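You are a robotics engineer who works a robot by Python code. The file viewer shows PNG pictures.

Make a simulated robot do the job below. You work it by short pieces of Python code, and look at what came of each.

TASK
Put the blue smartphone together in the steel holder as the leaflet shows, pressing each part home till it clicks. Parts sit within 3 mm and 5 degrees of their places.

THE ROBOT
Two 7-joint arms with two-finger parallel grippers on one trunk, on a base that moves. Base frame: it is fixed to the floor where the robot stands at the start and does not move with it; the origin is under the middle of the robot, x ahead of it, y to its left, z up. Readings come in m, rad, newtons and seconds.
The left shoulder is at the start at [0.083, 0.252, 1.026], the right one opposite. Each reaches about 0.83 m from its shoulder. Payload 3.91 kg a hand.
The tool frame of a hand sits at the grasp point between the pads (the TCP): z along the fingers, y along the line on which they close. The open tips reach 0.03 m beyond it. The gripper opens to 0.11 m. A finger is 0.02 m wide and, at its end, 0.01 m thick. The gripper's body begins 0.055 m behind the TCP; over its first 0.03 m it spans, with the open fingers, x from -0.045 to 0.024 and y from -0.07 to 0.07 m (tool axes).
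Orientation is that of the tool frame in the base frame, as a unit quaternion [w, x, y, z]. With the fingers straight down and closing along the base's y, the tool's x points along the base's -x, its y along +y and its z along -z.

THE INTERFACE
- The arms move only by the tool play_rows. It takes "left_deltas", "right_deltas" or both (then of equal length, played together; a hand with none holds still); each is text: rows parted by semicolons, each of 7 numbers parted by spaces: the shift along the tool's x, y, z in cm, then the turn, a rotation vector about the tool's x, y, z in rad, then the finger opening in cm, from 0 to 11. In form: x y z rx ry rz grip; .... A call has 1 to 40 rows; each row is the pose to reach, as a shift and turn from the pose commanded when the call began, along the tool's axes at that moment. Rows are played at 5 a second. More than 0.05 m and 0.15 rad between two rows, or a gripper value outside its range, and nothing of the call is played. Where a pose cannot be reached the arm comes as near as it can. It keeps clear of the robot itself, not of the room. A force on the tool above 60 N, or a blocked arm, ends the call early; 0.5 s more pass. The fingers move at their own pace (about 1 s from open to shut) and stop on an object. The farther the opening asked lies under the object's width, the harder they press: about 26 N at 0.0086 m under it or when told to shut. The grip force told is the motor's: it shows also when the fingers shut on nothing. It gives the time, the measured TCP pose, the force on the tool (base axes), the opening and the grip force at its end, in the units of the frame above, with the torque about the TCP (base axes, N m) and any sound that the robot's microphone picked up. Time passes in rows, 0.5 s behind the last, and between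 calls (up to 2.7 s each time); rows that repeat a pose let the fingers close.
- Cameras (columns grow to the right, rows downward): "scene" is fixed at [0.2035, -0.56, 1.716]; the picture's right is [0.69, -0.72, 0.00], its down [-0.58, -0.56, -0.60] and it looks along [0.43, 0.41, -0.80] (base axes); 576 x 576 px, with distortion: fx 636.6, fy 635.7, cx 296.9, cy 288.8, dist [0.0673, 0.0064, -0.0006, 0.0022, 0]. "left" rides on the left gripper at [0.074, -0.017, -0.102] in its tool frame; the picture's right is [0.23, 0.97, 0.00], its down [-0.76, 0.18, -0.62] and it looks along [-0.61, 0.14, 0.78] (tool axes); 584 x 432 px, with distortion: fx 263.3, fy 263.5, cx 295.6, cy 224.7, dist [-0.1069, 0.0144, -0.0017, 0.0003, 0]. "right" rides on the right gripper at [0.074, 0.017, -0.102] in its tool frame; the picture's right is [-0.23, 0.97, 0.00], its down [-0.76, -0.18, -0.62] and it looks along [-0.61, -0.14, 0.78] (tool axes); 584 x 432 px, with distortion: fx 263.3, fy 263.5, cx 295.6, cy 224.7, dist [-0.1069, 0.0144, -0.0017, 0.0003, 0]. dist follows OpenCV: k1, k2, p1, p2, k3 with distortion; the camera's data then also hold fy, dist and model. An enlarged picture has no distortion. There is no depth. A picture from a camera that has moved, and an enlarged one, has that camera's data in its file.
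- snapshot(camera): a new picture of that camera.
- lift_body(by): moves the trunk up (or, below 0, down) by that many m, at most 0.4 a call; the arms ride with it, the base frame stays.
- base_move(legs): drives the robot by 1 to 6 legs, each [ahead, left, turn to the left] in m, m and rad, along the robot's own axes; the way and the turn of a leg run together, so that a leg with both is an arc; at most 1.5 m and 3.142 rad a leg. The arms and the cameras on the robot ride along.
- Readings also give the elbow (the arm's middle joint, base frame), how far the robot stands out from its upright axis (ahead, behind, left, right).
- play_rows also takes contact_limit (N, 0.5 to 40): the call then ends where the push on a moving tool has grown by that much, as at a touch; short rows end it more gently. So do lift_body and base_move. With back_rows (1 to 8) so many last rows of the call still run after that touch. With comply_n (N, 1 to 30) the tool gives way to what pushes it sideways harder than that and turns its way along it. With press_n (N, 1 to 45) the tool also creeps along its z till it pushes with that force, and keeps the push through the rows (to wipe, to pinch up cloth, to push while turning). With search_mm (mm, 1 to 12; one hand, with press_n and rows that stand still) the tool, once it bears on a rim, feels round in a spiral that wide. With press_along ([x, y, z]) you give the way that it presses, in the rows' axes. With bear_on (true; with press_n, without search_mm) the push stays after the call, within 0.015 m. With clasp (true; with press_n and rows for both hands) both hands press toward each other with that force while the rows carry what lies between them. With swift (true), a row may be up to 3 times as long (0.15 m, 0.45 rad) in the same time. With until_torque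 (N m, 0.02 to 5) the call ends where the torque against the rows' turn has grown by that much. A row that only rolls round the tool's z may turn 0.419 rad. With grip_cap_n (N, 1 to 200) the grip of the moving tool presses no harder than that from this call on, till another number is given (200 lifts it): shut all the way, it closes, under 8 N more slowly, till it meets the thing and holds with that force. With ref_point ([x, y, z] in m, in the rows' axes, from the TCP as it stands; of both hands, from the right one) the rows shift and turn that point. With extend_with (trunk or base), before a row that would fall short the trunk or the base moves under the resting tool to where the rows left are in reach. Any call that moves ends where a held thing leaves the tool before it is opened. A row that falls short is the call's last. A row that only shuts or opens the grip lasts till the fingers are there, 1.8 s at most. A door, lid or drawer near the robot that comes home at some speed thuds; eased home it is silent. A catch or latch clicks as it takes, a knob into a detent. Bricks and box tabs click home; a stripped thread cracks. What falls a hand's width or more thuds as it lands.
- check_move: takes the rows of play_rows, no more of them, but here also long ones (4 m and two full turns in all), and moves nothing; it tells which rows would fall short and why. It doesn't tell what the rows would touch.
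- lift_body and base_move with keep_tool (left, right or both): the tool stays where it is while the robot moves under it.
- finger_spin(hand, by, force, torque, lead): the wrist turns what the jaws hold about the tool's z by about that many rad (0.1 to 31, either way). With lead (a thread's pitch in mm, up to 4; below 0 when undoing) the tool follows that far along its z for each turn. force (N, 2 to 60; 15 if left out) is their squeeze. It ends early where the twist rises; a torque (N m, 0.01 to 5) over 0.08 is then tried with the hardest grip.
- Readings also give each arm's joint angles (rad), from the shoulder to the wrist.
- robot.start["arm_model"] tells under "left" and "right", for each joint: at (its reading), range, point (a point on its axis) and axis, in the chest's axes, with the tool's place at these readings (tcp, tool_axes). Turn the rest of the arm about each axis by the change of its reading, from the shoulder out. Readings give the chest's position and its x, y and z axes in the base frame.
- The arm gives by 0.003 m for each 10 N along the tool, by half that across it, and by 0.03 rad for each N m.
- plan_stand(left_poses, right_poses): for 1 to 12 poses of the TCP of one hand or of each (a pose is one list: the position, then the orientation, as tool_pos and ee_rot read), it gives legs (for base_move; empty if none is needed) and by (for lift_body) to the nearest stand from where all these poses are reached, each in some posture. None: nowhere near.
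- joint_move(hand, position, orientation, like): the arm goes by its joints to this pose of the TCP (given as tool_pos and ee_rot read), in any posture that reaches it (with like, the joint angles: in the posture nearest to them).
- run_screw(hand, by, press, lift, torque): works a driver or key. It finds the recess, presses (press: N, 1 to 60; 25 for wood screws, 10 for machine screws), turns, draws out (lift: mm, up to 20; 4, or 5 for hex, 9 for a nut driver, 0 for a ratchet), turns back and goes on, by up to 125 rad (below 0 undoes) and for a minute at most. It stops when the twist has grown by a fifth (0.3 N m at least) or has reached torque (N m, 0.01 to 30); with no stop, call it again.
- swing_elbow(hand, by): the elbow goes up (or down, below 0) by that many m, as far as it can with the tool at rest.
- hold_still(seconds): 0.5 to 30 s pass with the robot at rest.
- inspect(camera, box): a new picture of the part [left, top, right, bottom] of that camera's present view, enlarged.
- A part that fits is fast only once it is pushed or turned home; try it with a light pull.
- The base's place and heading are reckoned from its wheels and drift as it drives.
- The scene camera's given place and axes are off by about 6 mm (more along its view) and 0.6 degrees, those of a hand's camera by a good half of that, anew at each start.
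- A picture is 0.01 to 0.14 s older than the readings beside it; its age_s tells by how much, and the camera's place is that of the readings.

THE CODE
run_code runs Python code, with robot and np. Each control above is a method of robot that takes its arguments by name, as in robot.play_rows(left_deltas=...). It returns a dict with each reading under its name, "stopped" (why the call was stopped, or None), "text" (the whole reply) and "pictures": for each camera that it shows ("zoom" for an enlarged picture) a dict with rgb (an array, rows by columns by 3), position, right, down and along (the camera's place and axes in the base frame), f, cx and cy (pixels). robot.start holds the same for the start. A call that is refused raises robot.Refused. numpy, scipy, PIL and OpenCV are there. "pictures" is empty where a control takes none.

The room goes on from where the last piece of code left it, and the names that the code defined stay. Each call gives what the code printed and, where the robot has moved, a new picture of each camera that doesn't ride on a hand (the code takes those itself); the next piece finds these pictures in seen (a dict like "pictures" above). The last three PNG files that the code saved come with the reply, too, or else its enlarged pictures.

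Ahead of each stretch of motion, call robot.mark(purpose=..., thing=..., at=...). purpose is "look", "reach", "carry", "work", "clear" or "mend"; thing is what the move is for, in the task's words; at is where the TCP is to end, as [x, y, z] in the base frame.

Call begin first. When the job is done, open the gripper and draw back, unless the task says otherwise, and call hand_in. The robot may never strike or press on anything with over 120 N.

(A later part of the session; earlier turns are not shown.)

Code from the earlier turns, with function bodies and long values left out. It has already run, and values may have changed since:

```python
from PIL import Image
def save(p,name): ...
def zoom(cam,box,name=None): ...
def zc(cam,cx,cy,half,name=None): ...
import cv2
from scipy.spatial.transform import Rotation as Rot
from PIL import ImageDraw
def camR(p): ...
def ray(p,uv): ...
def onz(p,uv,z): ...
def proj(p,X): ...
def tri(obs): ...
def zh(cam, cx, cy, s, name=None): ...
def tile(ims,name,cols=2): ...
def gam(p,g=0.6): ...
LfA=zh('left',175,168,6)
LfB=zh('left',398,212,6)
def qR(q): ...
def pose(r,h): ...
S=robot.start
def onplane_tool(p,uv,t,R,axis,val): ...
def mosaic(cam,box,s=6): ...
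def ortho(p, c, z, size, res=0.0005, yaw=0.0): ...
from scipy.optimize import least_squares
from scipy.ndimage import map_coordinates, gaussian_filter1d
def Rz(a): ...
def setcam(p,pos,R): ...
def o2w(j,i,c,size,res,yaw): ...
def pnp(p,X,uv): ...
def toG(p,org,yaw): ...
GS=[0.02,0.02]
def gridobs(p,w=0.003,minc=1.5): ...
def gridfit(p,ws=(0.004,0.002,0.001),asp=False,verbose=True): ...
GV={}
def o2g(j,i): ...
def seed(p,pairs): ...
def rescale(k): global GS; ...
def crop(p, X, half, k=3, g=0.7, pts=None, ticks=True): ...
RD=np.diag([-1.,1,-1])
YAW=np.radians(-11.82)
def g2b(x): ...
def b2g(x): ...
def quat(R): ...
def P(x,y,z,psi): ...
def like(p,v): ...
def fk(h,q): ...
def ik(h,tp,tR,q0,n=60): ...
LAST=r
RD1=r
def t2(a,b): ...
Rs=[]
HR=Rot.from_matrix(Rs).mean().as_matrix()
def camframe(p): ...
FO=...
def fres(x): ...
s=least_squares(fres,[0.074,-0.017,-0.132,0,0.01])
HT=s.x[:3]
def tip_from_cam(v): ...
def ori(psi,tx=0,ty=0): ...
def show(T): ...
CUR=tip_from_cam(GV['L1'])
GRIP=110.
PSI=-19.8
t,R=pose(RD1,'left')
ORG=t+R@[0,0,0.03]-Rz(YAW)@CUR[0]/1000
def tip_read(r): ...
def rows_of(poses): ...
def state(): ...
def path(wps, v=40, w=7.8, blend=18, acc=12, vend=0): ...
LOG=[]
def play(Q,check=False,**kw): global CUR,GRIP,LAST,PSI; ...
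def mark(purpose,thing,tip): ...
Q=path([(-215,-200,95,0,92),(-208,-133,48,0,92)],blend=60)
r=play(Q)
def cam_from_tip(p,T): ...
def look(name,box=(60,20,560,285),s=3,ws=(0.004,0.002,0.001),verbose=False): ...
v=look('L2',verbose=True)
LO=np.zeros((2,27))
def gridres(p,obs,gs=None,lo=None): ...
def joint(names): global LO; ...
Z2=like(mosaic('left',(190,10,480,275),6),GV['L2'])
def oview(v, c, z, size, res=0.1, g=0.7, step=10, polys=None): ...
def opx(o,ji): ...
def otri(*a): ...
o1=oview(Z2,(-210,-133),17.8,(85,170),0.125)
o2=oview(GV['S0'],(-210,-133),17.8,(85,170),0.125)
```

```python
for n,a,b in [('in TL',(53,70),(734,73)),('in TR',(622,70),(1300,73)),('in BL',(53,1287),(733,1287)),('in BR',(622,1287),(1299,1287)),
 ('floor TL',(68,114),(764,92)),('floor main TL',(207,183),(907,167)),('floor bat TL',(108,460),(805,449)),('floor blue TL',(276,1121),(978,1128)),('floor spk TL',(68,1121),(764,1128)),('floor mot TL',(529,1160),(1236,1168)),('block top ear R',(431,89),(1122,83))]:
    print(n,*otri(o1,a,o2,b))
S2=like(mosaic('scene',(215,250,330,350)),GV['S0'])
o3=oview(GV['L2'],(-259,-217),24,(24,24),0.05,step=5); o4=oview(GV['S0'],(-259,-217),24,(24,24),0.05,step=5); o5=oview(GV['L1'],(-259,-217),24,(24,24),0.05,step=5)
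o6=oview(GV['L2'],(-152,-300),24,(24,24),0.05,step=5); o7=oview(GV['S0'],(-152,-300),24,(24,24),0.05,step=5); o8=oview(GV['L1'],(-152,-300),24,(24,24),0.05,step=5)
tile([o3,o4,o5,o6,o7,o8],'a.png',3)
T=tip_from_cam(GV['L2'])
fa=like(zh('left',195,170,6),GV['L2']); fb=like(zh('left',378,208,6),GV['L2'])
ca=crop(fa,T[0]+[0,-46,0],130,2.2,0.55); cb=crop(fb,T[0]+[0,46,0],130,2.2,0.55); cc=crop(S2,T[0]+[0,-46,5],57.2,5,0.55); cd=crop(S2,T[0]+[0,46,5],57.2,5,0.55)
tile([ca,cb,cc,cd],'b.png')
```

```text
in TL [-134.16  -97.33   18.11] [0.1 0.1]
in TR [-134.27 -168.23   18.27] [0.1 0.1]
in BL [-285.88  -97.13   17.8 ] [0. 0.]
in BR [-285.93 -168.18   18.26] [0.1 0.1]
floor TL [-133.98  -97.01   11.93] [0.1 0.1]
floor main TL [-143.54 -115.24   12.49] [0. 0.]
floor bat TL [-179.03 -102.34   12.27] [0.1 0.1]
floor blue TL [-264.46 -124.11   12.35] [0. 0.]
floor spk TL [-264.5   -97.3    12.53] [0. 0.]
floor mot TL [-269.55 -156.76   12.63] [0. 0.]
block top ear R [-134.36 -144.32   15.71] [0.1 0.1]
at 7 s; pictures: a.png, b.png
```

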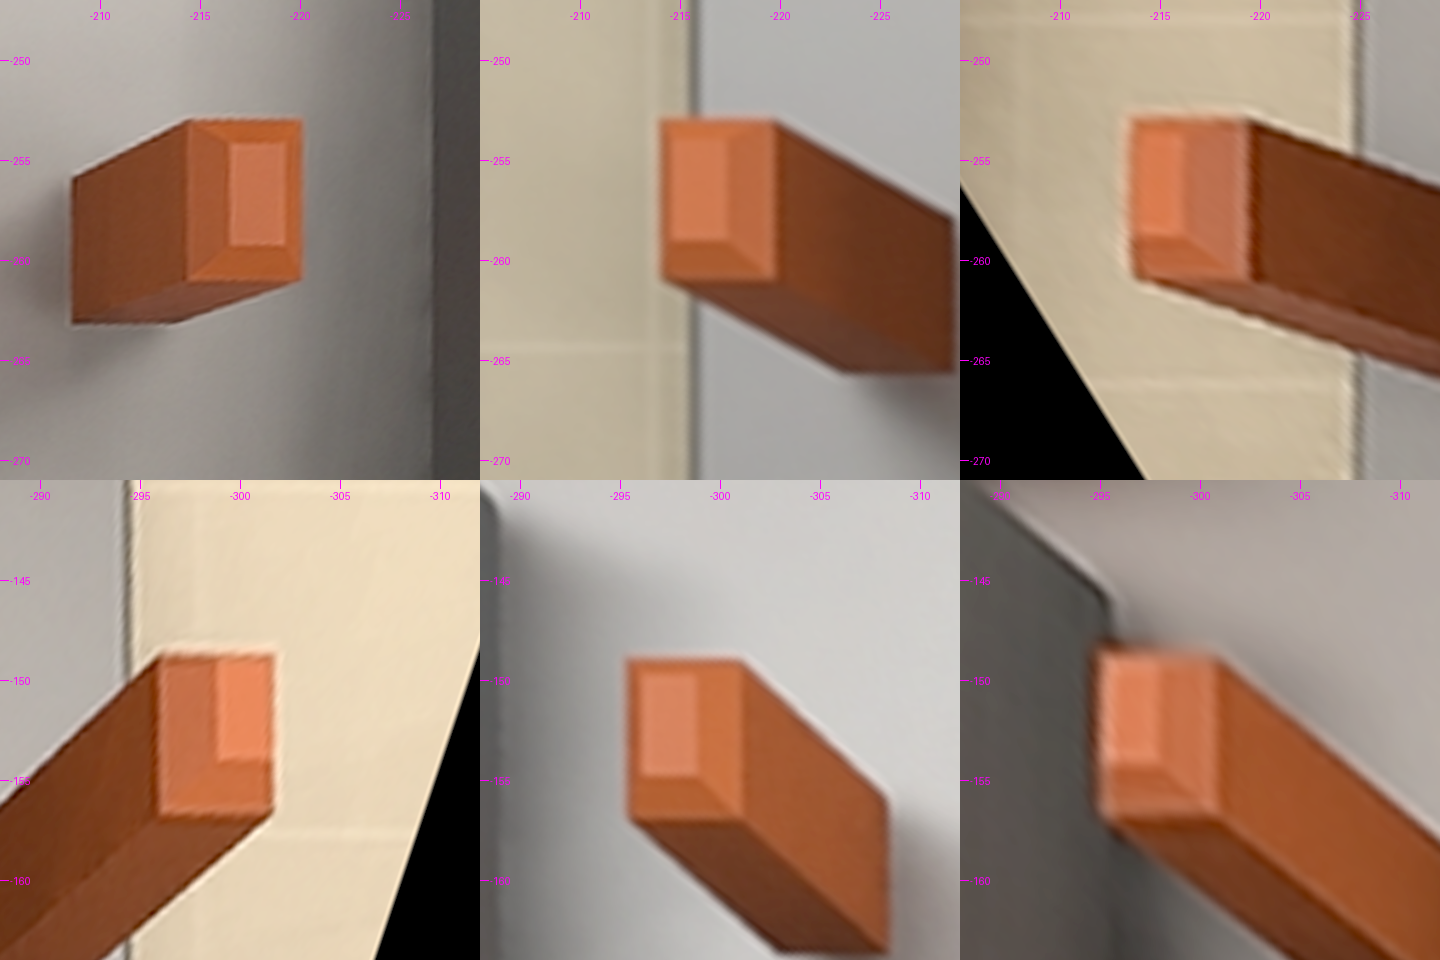

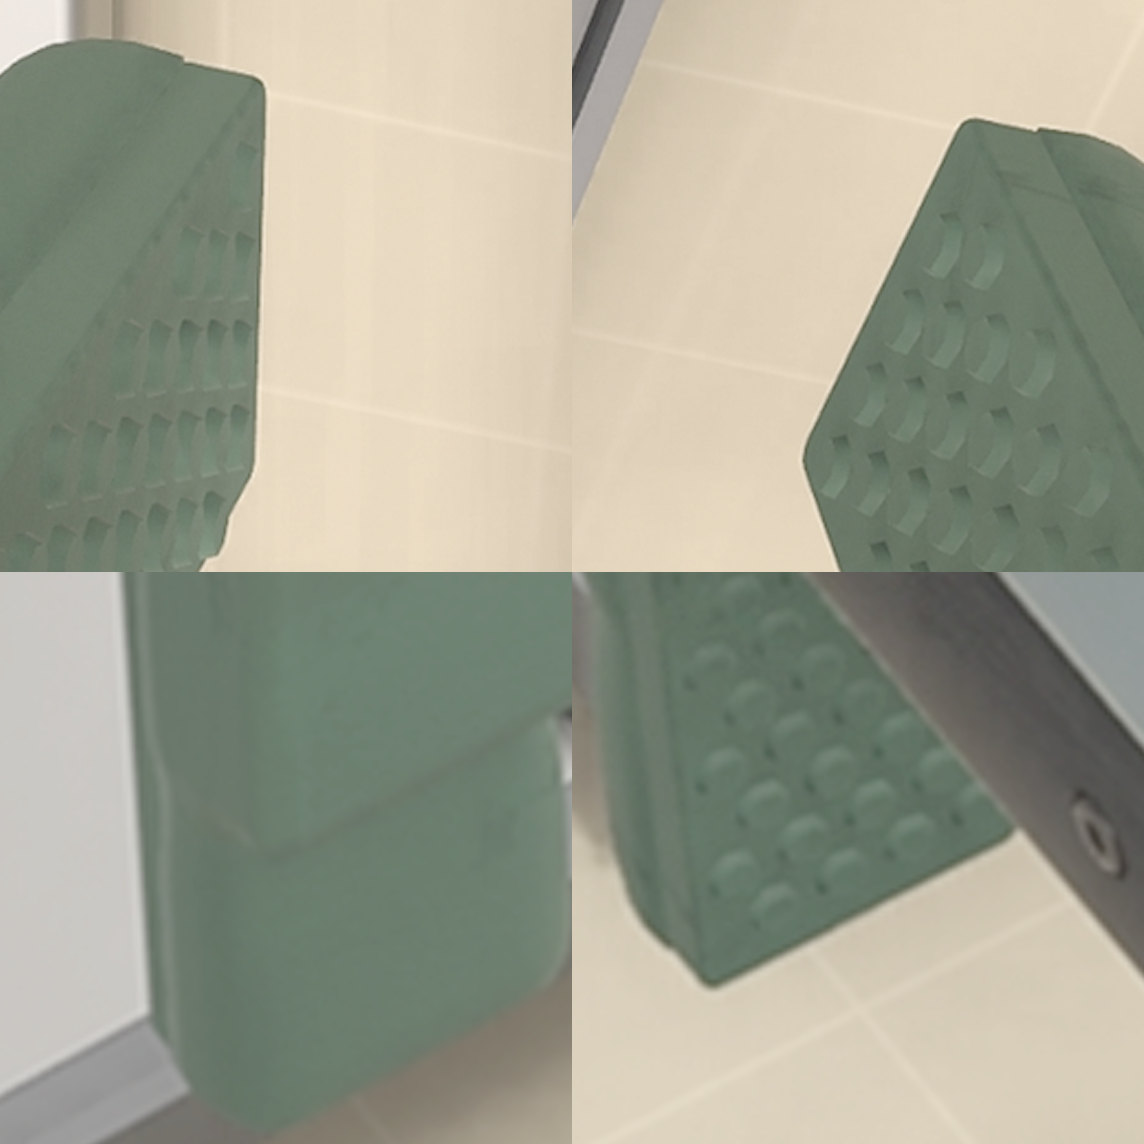

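```python
for a,b in (((968-572,116),(709-572,992-572)),((801-572,459),(1017-572,834-572))):
    X,res=tri([(cb,a),(cd,b)]); print((X*1000-T[0])@T[1],res)
print(onplane_tool(ca,[(266,80),(254,474)],T[0]/1000,T[1],2,0)*1000)
print(onplane_tool(cb,[(968-572,116),(801-572,459)],T[0]/1000,T[1],2,0)*1000)
for p,uv in ((LfA,[(422,539-436),(423,713-436)]),(LfB,[(818-584,514-436),(742-584,664-436)])):
    print(onplane_tool(like(p,GV['L2']),uv,T[0]/1000,T[1],2,0)*1000)
os_=[]
for c in ((-121,-258),(-289,-258)):
    for n in ('S0','L1'): os_.append(oview(GV[n],c,24.3,(56,24),0.08,step=5))
tile(os_,'a.png')
```

```text
[ 8.9472 48.0242  1.6754] [0. 0.]
[-9.9508 47.3487  0.5255] [0.2 0.2]
[[  9.427  -47.1548   0.    ]
 [ -9.9569 -47.1191   0.    ]]
[[ 9.6913 47.2637  0.    ]
 [-9.7849 47.231   0.    ]]
[[  9.5035 -55.5432   0.    ]
 [ -9.4613 -55.5752   0.    ]]
[[ 9.6115 55.415   0.    ]
 [-9.6754 55.6935  0.    ]]
at 7 s; pictures: a.png
```

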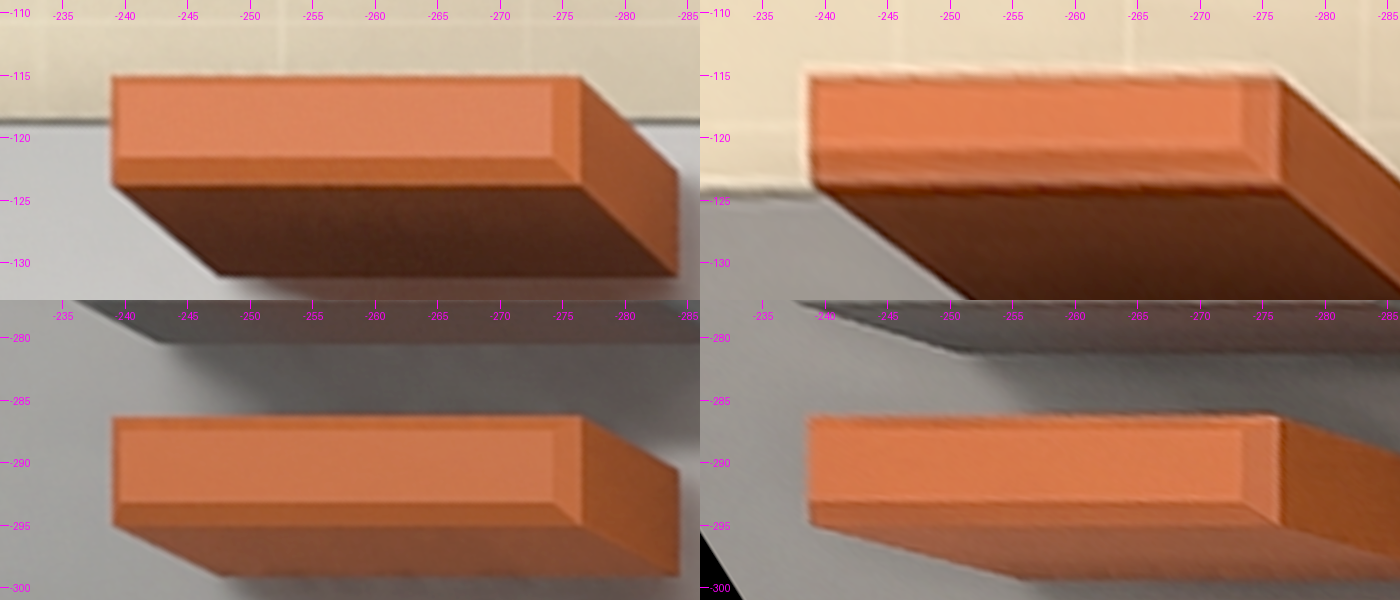

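```python
HT=HT*(134.1/133.0)
def sync(name):
    global CUR,ORG
    CUR=tip_from_cam(GV[name]); t,R=pose(GV[name]['rd'],'left'); o=t+R@[0,0,0.03]-Rz(YAW)@CUR[0]/1000
    ORGS[name]=o; ORG=np.mean(list(ORGS.values())[-6:],0)
    print('sync',show(CUR),'org dev',((o-ORG)*1000).round(2))
ORGS={}; sync('L2')
mark('reach','phone frame',(-210,-132.7,8))
Q=path([(-210.05,-132.7,28,0,92),(-210.05,-132.7,8,0,92)],acc=8)
Q=np.vstack([Q,np.r_[Q[-1,:6],66]])
r=play(Q)
v=look('L3'); save(v,'a.png')
```

```text
sync tip [-211.87 -137.89   49.06] psi -0.12 tilt(x,y) [-0.12  0.13] org dev [0. 0. 0.]
t 8.9 rows 6 stopped: None | F [-0.5, -0.2, -0.6] T [0.0, -0.05, -0.03] gap 0.0747 gripF 22.5
 cmd  tip [-210.05 -132.7     8.  ] psi 0.00 tilt(x,y) [0. 0.]
 read tip [-207.59 -132.8     7.06] psi 0.11 tilt(x,y) [0.11 0.01] q [2.281, 1.674, -1.424, 1.997, 1.665, -1.81, 0.682] trunk [-0.287, 0.227]
  >> left joints allow a turn about the tool's z of: [3.665, -2.269]
L3 n 117 med 0.016 seen tip [-209.57 -132.8     8.  ] psi 0.24 tilt(x,y) [ 0.33 -0.17]
at 9 s; pictures: scene, a.png
```

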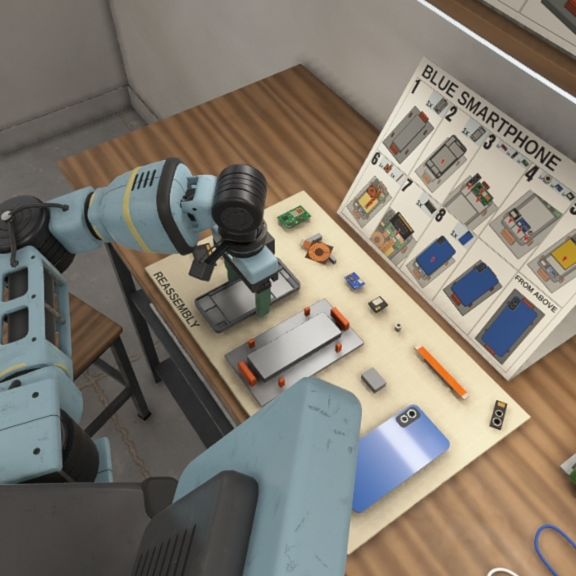

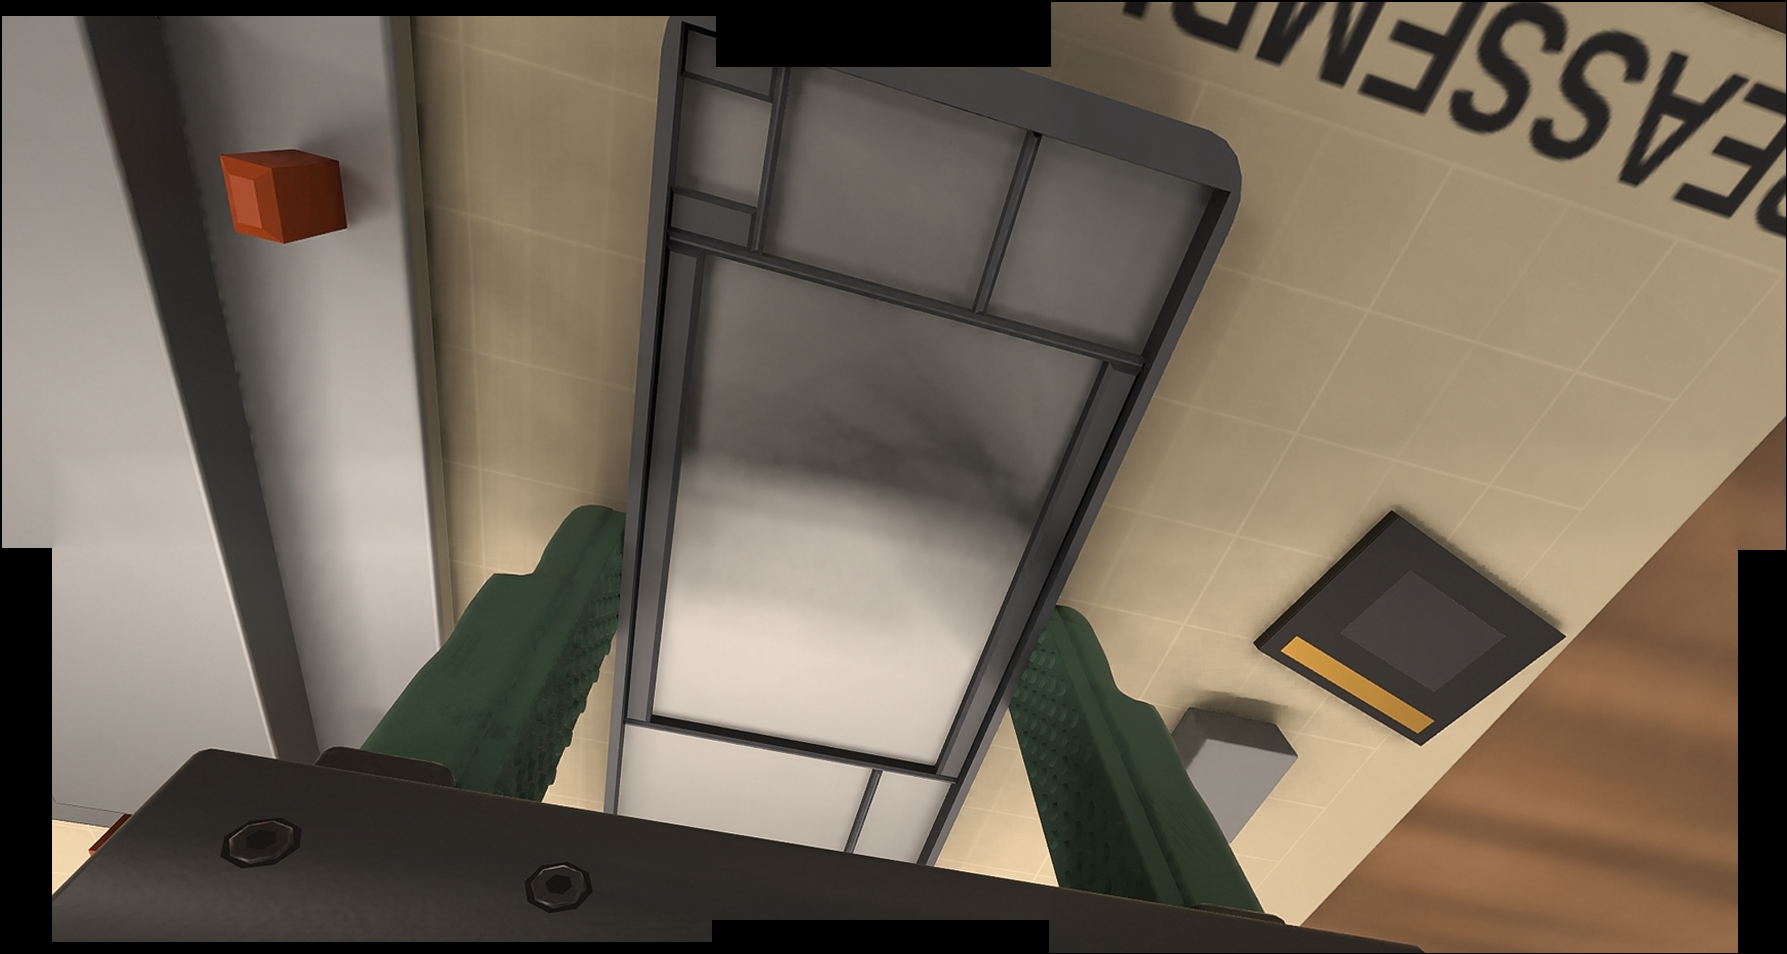

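```python
def rect(x0,x1,y0,y1,z): return [(x0,y0,z),(x1,y0,z),(x1,y1,z),(x0,y1,z)]
def segs(poly,skip=()): return [(poly[i],poly[(i+1)%len(poly)]) for i in range(len(poly)) if i not in skip]
def circ(x,y,r,z,n=24): return [(x+r*np.cos(a),y+r*np.sin(a),z) for a in np.arange(n)*2*np.pi/n]
def PR(p): return Rot.from_rotvec(np.radians([p[4],p[5],0])).as_matrix()@Rz(np.radians(p[3]))
def xf(p,X): return np.array(X,float)@PR(p).T+np.array(p[:3])
def unPR(t,M):
    z=M[:,2]; tl=np.cross([0,0,1],z); n=np.linalg.norm(tl); tl=tl*np.arcsin(n)/max(n,1e-12); Y=Rot.from_rotvec(-tl).as_matrix()@M
    return np.r_[t,np.degrees(np.arctan2(Y[1,0],Y[0,0])),np.degrees(tl[:2])]
def hidden(v,X,T,gap):
    # is the line of sight from view v to X (mm) cut by the left hand at tip pose T?
    if T is None: return np.zeros(len(X),bool)
    o=(v['position']*1000-T[0])@T[1]; P_=(X-T[0])@T[1]; d=P_-o; h=np.zeros(len(X),bool); g=gap/2
    bx=[((-45,-66,-140),(25,66,-80))]
    for s in (1,-1):
        for (w,z0,z1,th) in ((11.5,-14,0.3,11.5),(14,-45,-14,16),(17,-80,-45,16)):
            ys=sorted([s*(g+0.35),s*(g+th)]); bx.append(((-w,ys[0],z0),(w,ys[1],z1)))
    for lo,hi in bx:
        with np.errstate(divide='ignore',invalid='ignore'):
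            a=(np.array(lo)-o)/d;b=(np.array(hi)-o)/d
        t0=np.minimum(a,b).max(1);t1=np.maximum(a,b).min(1); h|=(t0<t1)&(t0<1)&(t1>0)
    return h
def efit(model,p0,views,free=(0,1,3),ws=(1.0,0.5,0.3),ds=1.0,ming=1.5,sh0=(),prior=None,verbose=True):
    # model: list of segments or function(shape)->segments ; pose = x,y,z,psi,tx,ty
    p=np.r_[np.array(p0,float),np.array(sh0,float)]; free=list(free)+list(range(6,len(p))); pin=p.copy()
    mf=model if callable(model) else (lambda s:model)
    sg=np.array(mf(p[6:]),float); idx=[];fr=[]
    for k,(a,b) in enumerate(sg):
        n=max(1,int(np.linalg.norm(b-a)/ds)); idx+=[k]*n; fr+=list((np.arange(n)+0.5)/n)
    idx=np.array(idx);fr=np.array(fr)[:,None]
    def pts(p):
        sg=np.array(mf(p[6:]),float); a,b=sg[idx,0],sg[idx,1]; return xf(p,a+(b-a)*fr),((b-a)/np.linalg.norm(b-a,axis=1,keepdims=True))@PR(p).T
    for w in ws:
        X,D=pts(p); O=[]
        for v in views:
            img=v['rgb']; H,W=img.shape[:2]
            uv=proj(v,X/1000); tg=proj(v,(X+D*0.2)/1000)-uv; tg/=np.linalg.norm(tg,axis=1,keepdims=True); nr=np.c_[-tg[:,1],tg[:,0]]
            sc=v['f']/((X-v['position']*1000)@v['along']); m=max(2,int(np.ceil(w*np.median(sc)))); offs=np.arange(-m-3,m+3.1,0.5)
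            G=uv[:,None,None,:]+offs[None,:,None,None]*nr[:,None,None,:]+np.array([-2,-1,0,1,2])[None,None,:,None]*tg[:,None,None,:]
            pr=cv2.remap(np.asarray(img),G[...,0].reshape(len(X),-1).astype(np.float32),G[...,1].reshape(len(X),-1).astype(np.float32),cv2.INTER_LINEAR).astype(float).reshape(len(X),len(offs),5,3).mean(2)
            gr=np.linalg.norm(gaussian_filter1d(pr,1.6,axis=1,order=1),axis=2)*2/1.73
            k=6+np.argmax((gr*np.exp(-0.5*(offs/m)**2))[:,6:-6],1); ii=np.arange(len(X))
            for _ in range(2): k=np.clip(k+np.where(gr[ii,k+1]>gr[ii,k],1,np.where(gr[ii,k-1]>gr[ii,k],-1,0)),1,len(offs)-2)
            a,b,c=gr[ii,k-1],gr[ii,k],gr[ii,k+1]
            ok=(b>=a)&(b>=c)&(b>ming)&(uv[:,0]>8)&(uv[:,0]<W-8)&(uv[:,1]>8)&(uv[:,1]<H-8)&(pr.sum(2).min(1)>3)
            if 'hand' in v:
                nn=np.cross(D,PR(p)[:,2]); ok&=~(hidden(v,X+0.5*nn,*v['hand'])|hidden(v,X-0.5*nn,*v['hand']))
            off=offs[k]+0.25*(a-c)/np.minimum(a-2*b+c,-1e-6)
            O.append((v,ok,(uv+off[:,None]*nr)[ok],nr[ok],sc[ok]))
        def f(x):
            q=p.copy();q[free]=x; X,_=pts(q)
            return np.concatenate([((np.atleast_2d(proj(v,X[ok]/1000))-t)*nr).sum(1)/sc for v,ok,t,nr,sc in O if ok.any()]+[(x-pin[free])*0.01])
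        s=least_squares(f,p[free],loss='cauchy',f_scale=max(0.05,w*0.2)); p[free]=s.x
    sd=np.sqrt(np.diag(np.linalg.pinv(s.jac.T@s.jac)))*0.1
    if verbose: print('fit',p.round(2),'sd',sd.round(2),'n',[int(o[1].sum()) for o in O],'med %.3f'%np.median(abs(s.fun)),'inl %.2f'%(abs(s.fun)<0.12).mean())
    return p
def withhand(name):
    v=GV[name]; v['hand']=(tip_from_cam(v),v['rd']['left_finger_gap']*1000); return v
def sview(X,half=60,hand=None):
    # scene enlargement round G point X (mm); half in mm
    s=dict(S['pictures']['scene']); s=like(s,GV['S0']); c=proj(s,np.array(X,float)/1000); h=max(48,half*0.66)
    v=like(mosaic('scene',(c[0]-h,c[1]-h,c[0]+h,c[1]+h)),GV['S0'])
    if hand: v['hand']=withhand(hand)['hand']
    return v
def hview(name,X,half=30,s=6):
    # hand enlargement round G point X
    v=withhand(name); c=like(dict(S['pictures']['left']),v); hx,hy=(half,half) if np.isscalar(half) else half
    uv=proj(c,(np.array(X,float)+np.array(rect(-hx,hx,-hy,hy,0)))/1000); lo,hi=uv.min(0),uv.max(0); m=(lo+hi)/2; hw=np.maximum((hi-lo)/2,[292/s,216/s])
    lo=np.clip(m-hw,0,[584-584/s,432-432/s]); hi=np.clip(m+hw,[584/s,432/s],[584,432])
    z=like(mosaic('left',(*lo,*hi),s),v); z['hand']=v['hand']; return z
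def draw(v,X,half,models=(),size=640,g=0.65):
    sc=v['f']/((np.array(X)-v['position']*1000)@v['along']); c=crop(v,X,half*sc,size/(2*half*sc),g); a=c['rgb'].copy()
    for k,(m,p) in enumerate(models):
        for s_ in m:
            uv=np.round(proj(c,xf(p,s_)/1000)*16).astype(int); cv2.line(a,tuple(map(int,uv[0])),tuple(map(int,uv[1])),[(0,255,255),(255,0,255),(0,255,0),(255,255,0)][k%4],1,cv2.LINE_AA,4)
    c['rgb']=a; return c
def inhand(p,T): return T[1].T@(np.array(p[:3])-T[0]),T[1].T@PR(p)
def partat(ih,T): return unPR(T[0]+T[1]@ih[0],T[1]@ih[1])
def tipfor(ih,p,psi_near=None,level=False):
    R=PR(p)@ih[1].T; q=unPR(np.zeros(3),R@RD)
    if level: q[4:]=0; R=ori(q[3])
    q[:3]=np.array(p[:3])-R@ih[0]; q[3]+=360*np.round(((PSI if psi_near is None else psi_near)-q[3])/360); return q
def wp(q,grip,dz=0,dx=0,dy=0): return (q[0]+dx,q[1]+dy,q[2]+dz,q[3],grip,q[4],q[5])
WALL=5.7
mFrame=segs(rect(-76,76,-35.5,35.5,WALL))+[((-72,s*37.5,WALL),(72,s*37.5,WALL)) for s in(1,-1)]+[((s*81,-28,WALL),(s*81,28,WALL)) for s in(1,-1)]
Z2['hand']=withhand('L2')['hand']
mf=lambda s:segs(rect(-s[0],s[0],-s[1],s[1],WALL))+[((-72,k*s[3],WALL),(72,k*s[3],WALL)) for k in(1,-1)]+[((k*s[2],-28,WALL),(k*s[2],28,WALL)) for k in(1,-1)]
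p=efit(mf,(-210.05,-132.7,12.4,0,0,0),[Z2,GV['S0']],free=range(6),sh0=(76,35.5,81,37.5))
pF=efit(mFrame,p[:6],[withhand('L3'),sview((-210,-133,18),90,'L3')],free=range(6))
sync('L3'); ih=inhand(pF,CUR); print(ih)
HC=np.array([-205.0,-257.8]); print(tipfor(ih,(*HC,23.4,0,0,0)))
```

```text
fit [-210.03 -132.6    12.19    0.     -0.16    0.     75.92   35.54   81.01   37.6 ] sd [0.01 0.01 0.02 0.01 0.02 0.01 0.01 0.01 0.01 0.01] n [707, 839] med 0.015 inl 0.99
fit [-209.99 -132.98   12.41   -0.04   -0.1     0.04] sd [0.01 0.01 0.02 0.01 0.02 0.03] n [474, 468] med 0.027 inl 0.95
sync tip [-209.57 -132.8     8.  ] psi 0.24 tilt(x,y) [ 0.33 -0.17] org dev [ 0.97 -0.2  -0.47]
(array([ 0.4149, -0.1516, -4.4133]), array([[-1.    , -0.0049, -0.0037],
       [-0.0049,  1.    ,  0.0076],
       [ 0.0036,  0.0076, -1.    ]]))
[-204.5698 -257.6127   18.9896    0.2792    0.4377   -0.208 ]
at 9 s; pictures: 145_zoom.png, 146_zoom.png, 147_zoom.png
```

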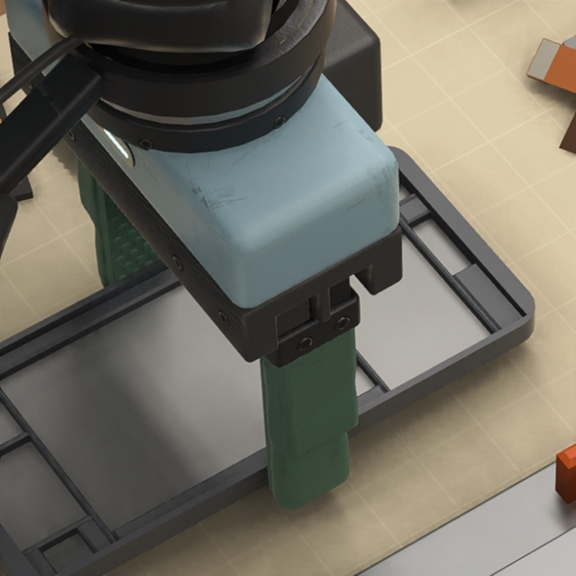

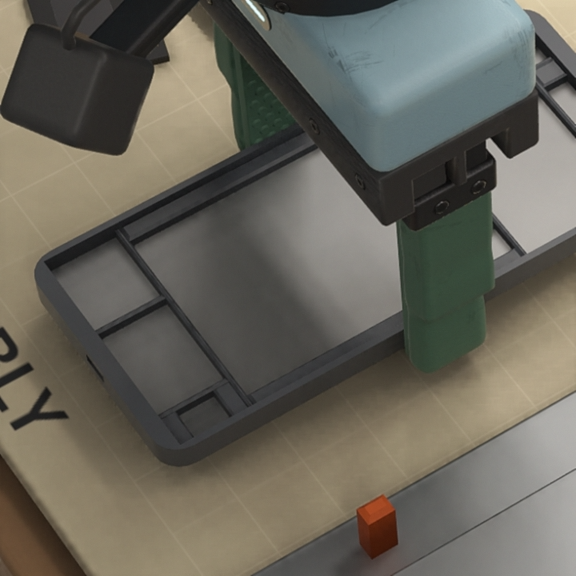

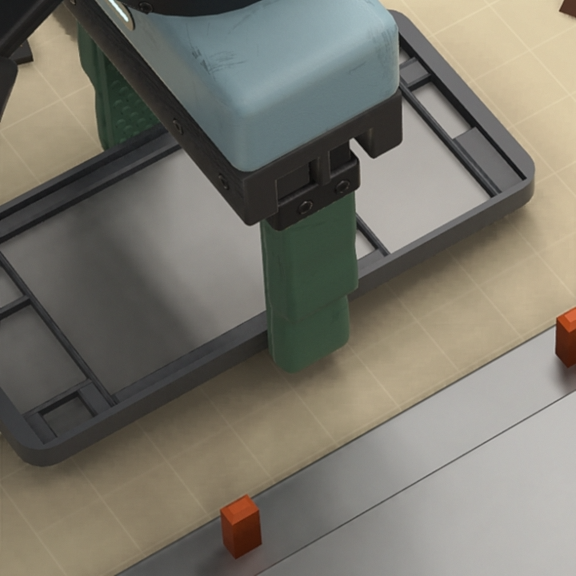

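```python
q=tipfor(ih,(*HC,23.4,0,0,0)); s0=state()
mark('carry','phone frame',q)
r=play(path([wp(s0,66,dz=34),wp(q,66,dz=23),wp(q,66,dz=8)],acc=8,v=32))
v=look('L4'); sync('L4')
sv=sview((*HC,29),90,'L4')
pF=efit(mFrame,partat(ih,CUR),[withhand('L4'),sv],free=range(6)); ih=inhand(pF,CUR); print(ih)
save(v,'a.png'); save(draw(sv,(*HC,29),95,[(mFrame,pF)],900),'b.png')
```

```text
t 10.2 rows 10 stopped: stopped in row 5 (left hand): the held thing left the tool; the commanded pose is now the measured one | F [0.3, -0.3, -0.8] T [0.03, -0.03, 0.01] gap 0.0659 gripF 0.1
 cmd  tip [-204.57 -257.61   26.99] psi 0.28 tilt(x,y) [ 0.44 -0.21]
 read tip [-207.09 -177.48   45.03] psi 0.11 tilt(x,y) [0.23 0.02] q [2.297, 1.555, -1.337, 2.012, 1.73, -1.899, 0.833] trunk [-0.287, 0.227]
  >> left joints allow a turn about the tool's z of: [3.84, -2.094]
  >> stopped in row 5 (left hand): the held thing left the tool; the commanded pose is now the measured one
L4 n 265 med 0.021 seen tip [-207.26 -175.79   42.71] psi 0.18 tilt(x,y) [ 0.43 -0.11]
sync tip [-207.26 -175.79   42.71] psi 0.18 tilt(x,y) [ 0.43 -0.11] org dev [-0.11 -1.13  1.54]
fit [-208.06 -175.77   48.67   -0.01    0.73   -0.01] sd [0.02 0.03 0.06 0.03 0.06 0.06] n [81, 108] med 0.021 inl 0.87
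(array([ 0.7877,  0.0675, -5.9539]), array([[-1.    , -0.0034, -0.0016],
       [-0.0034,  1.    , -0.0052],
       [ 0.0016, -0.0052, -1.    ]]))
at 10 s; pictures: scene, a.png, b.png
```

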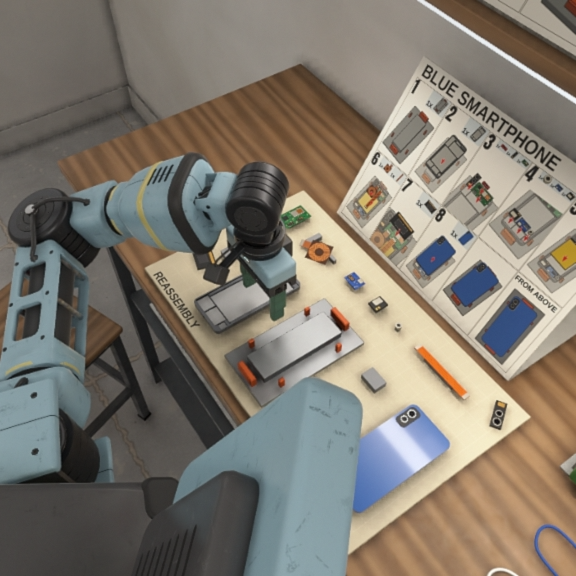

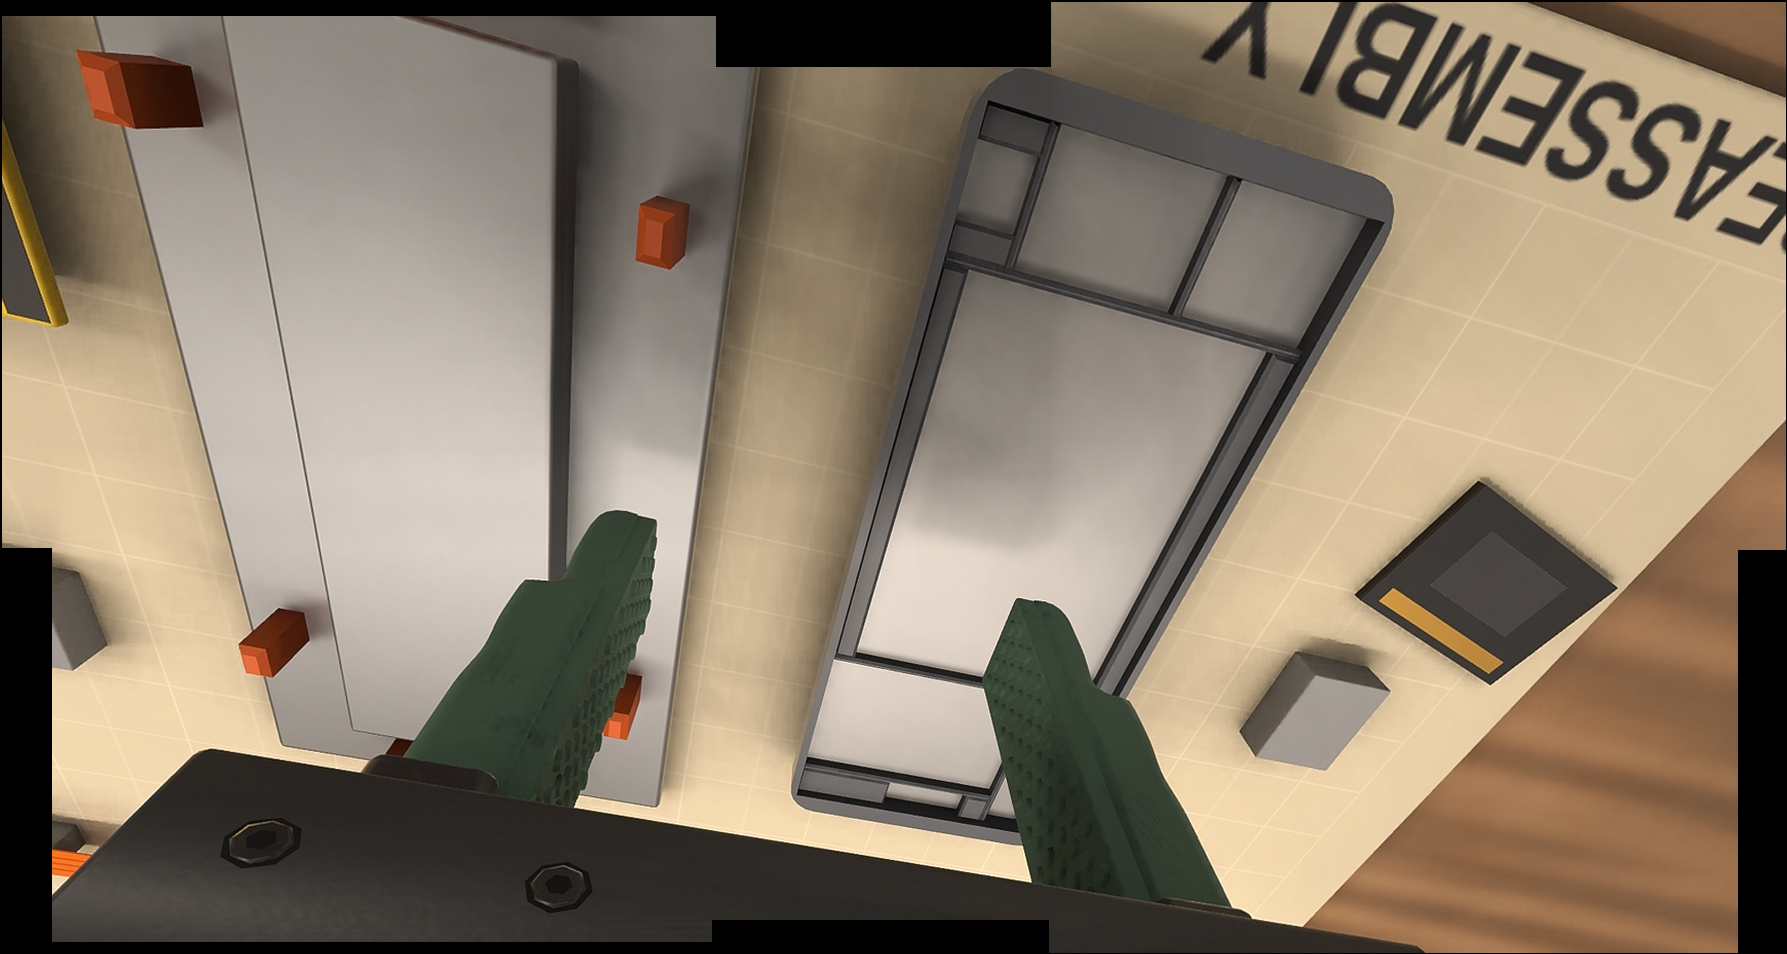

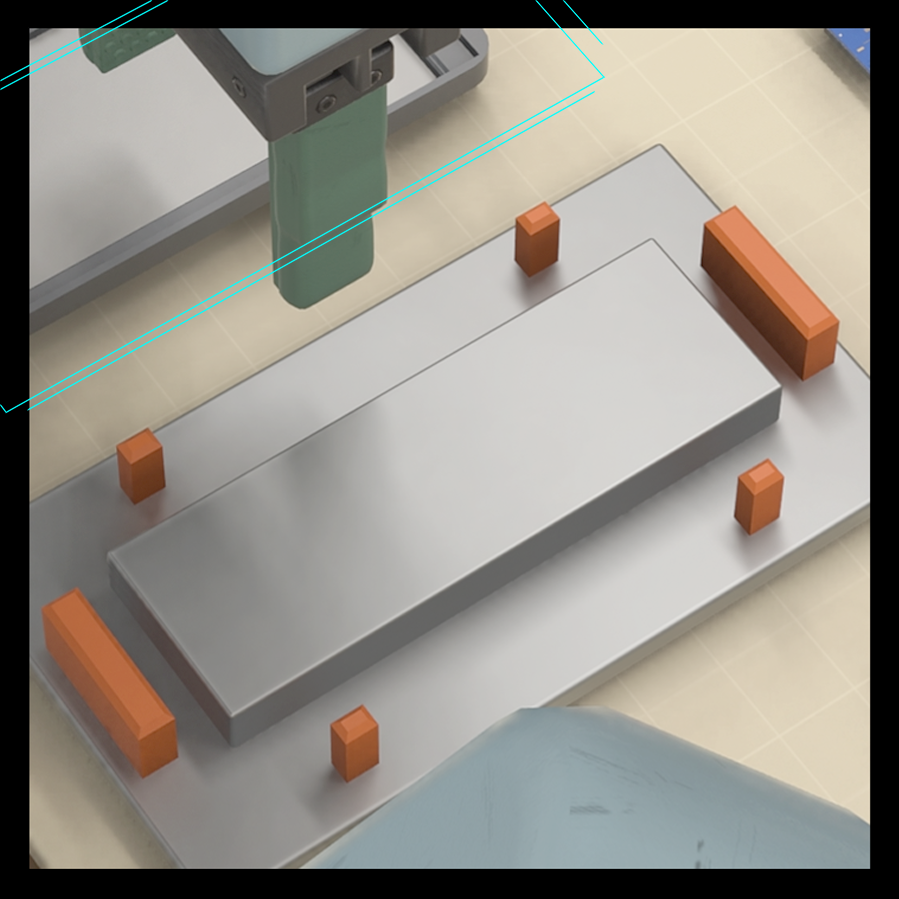

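```python
sv=sview((-210,-133,18),90,'L4')
pF=efit(mFrame,(-210,-132.9,12.3,0,0,0),[withhand('L4'),sv],free=range(6),ws=(1.5,1,0.5,0.3))
save(draw(GV['L4'],(-220,-133,18),105,[(mFrame,pF)],1000),'a.png')
hv=hview('L4',(-207,-190,25),(40,45))
tile([draw(GV['L1'],(-170,-170,12),40),draw(GV['R0'],(-290,-110,12),40),draw(GV['L0'],(-290,-110,12),40),draw(hv,CUR[0]+[0,-33,5],25)],'b.png')
print(LAST['text'])
```

```text
fit [-210.73 -133.51   12.44    0.1    -0.02   -0.03] sd [0.01 0.01 0.03 0.01 0.02 0.03] n [596, 442] med 0.027 inl 0.93
time_s: 10.2
left_tool_pos: [0.5928, -0.1226, 0.9528]
left_ee_rot: [0.0, 0.102, 0.995, 0.002]
left_wrist_force: [0.3, -0.3, -0.8]
left_wrist_torque: [0.03, -0.03, 0.01]
left_finger_gap: 0.0659
left_gripper_force: 0.1
left_joint angles: [2.297, 1.555, -1.337, 2.012, 1.73, -1.899, 0.833]
left_elbow: [0.4178, 0.1103, 1.0369]
right_tool_pos: [0.1543, -0.7332, 1.1693]
right_ee_rot: [0.0, 0.274, 0.962, 0.0]
right_wrist_force: [0.3, -0.6, -0.3]
right_wrist_torque: [-0.02, 0.02, 0.02]
right_finger_gap: 0.11
right_gripper_force: 0.1
right_joint angles: [0.586, 2.375, 0.719, 1.916, 2.574, -1.749, 0.764]
right_elbow: [-0.1415, -0.7809, 1.2811]
left joints allow a turn about the tool's z of: [3.84, -2.094]
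trunk travel left (down, up): [-0.287, 0.227]
robot x, y, heading: [0.017, -0.3288, -0.558]
stands out: [0.436, 0.317, 0.648, 0.549]
chest position: [0.0703, -0.3594, 1.0374]
chest axes: [[0.7026, -0.4345, -0.5635], [0.5261, 0.8504, 0.0003], [0.4791, -0.2966, 0.8261]]
stopped in row 5 (left hand): the held thing left the tool; the commanded pose is now the measured one
at 10 s; pictures: a.png, b.png
```

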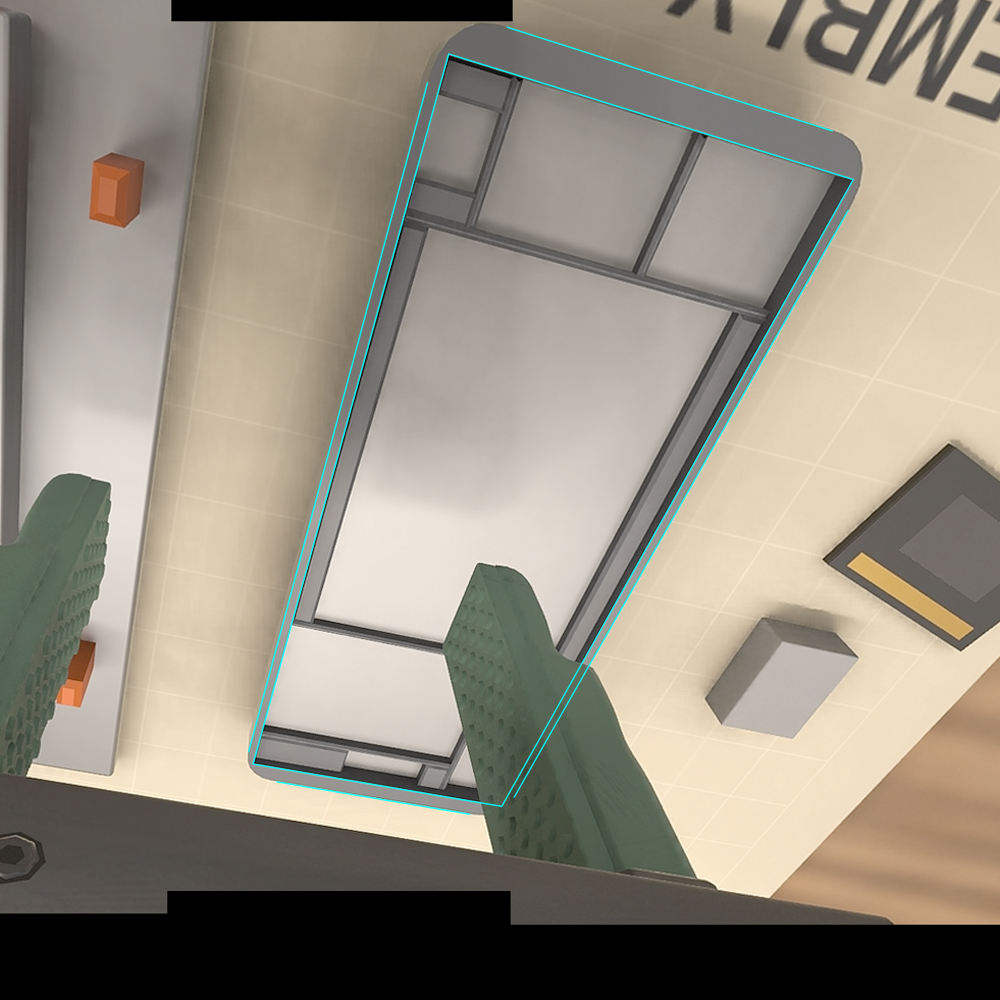

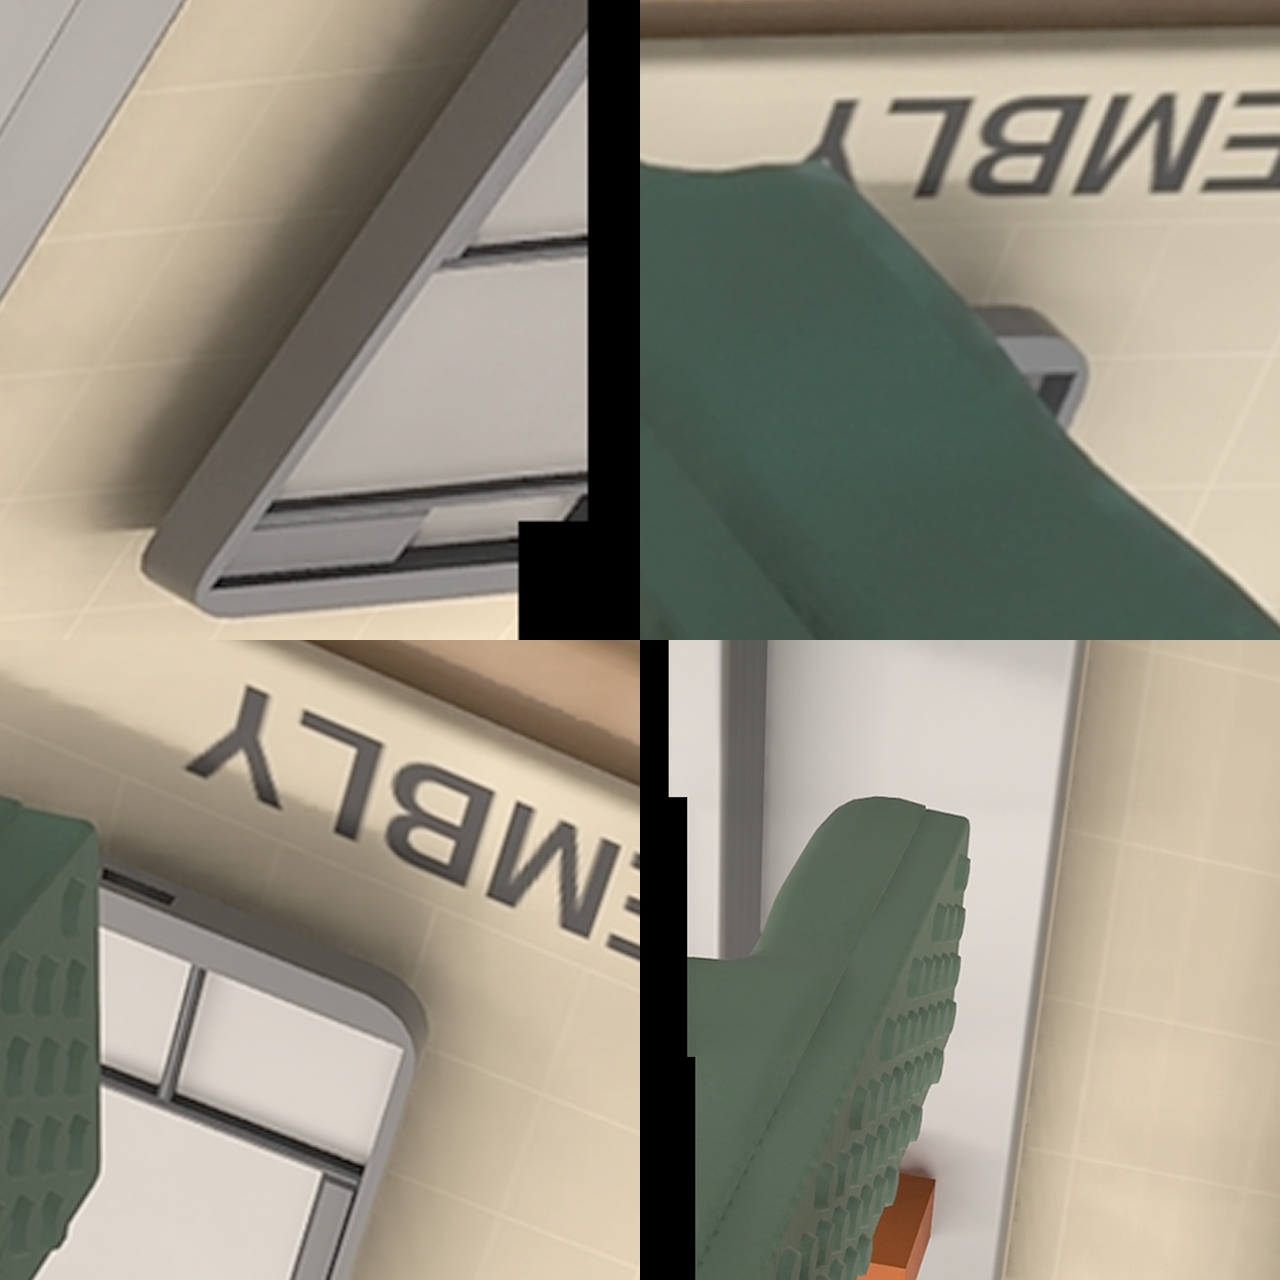

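```python
mark('mend','phone frame',(pF[0],pF[1],4))
Q=path([(pF[0],pF[1],40,0.1,90),(pF[0],pF[1],4,0.1,90)],acc=6,v=16,blend=14)
Q=np.vstack([Q,np.r_[Q[-1,:6],0]]); print(Q.round(1))
r=play(Q)
v=look('L5'); sync('L5')
sv=sview((-210,-133,18),90,'L5')
pF=efit(mFrame,pF,[withhand('L5'),sv],free=range(6)); ih=inhand(pF,CUR); print(ih)
save(v,'a.png')
```

```text
[[-207.5 -173.2   42.5    0.2    0.4   -0.1   67.5]
 [-208.1 -165.8   42.1    0.2    0.3   -0.1   71.7]
 [-209.1 -153.5   41.3    0.1    0.2   -0.1   78.6]
 [-210.2 -139.6   38.8    0.1    0.1   -0.    86.5]
 [-210.7 -133.5   26.5    0.1    0.    -0.    90. ]
 [-210.7 -133.5   14.1    0.1    0.     0.    90. ]
 [-210.7 -133.5    6.6    0.1    0.     0.    90. ]
 [-210.7 -133.5    4.     0.1    0.     0.    90. ]
 [-210.7 -133.5    4.     0.1    0.     0.     0. ]]
t 13.1 rows 9 stopped: None | F [0.3, 0.4, -0.3] T [0.0, -0.04, 0.0] gap 0.0744 gripF 25.4
 cmd  tip [-210.73 -133.51    4.  ] psi 0.10 tilt(x,y) [0. 0.]
 read tip [-210.05 -135.19    3.06] psi -0.00 tilt(x,y) [-0.15  0.33] q [2.211, 1.679, -1.375, 2.0, 1.674, -1.791, 0.682] trunk [-0.287, 0.227]
  >> left joints allow a turn about the tool's z of: [3.665, -2.269]
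L5 n 114 med 0.016 seen tip [-211.16 -134.45    3.57] psi 0.12 tilt(x,y) [-0.16  0.23]
sync tip [-211.16 -134.45    3.57] psi 0.12 tilt(x,y) [-0.16  0.23] org dev [ 0.7  -0.71 -0.38]
fit [-210.45 -133.69   11.06    0.23    0.06    0.14] sd [0.02 0.01 0.03 0.02 0.03 0.04] n [371, 468] med 0.052 inl 0.65
(array([-0.6876,  0.7371, -7.4941]), array([[-1.    ,  0.0018,  0.0015],
       [ 0.0018,  1.    , -0.0039],
       [-0.0015, -0.0039, -1.    ]]))
at 13 s; pictures: scene, a.png
```

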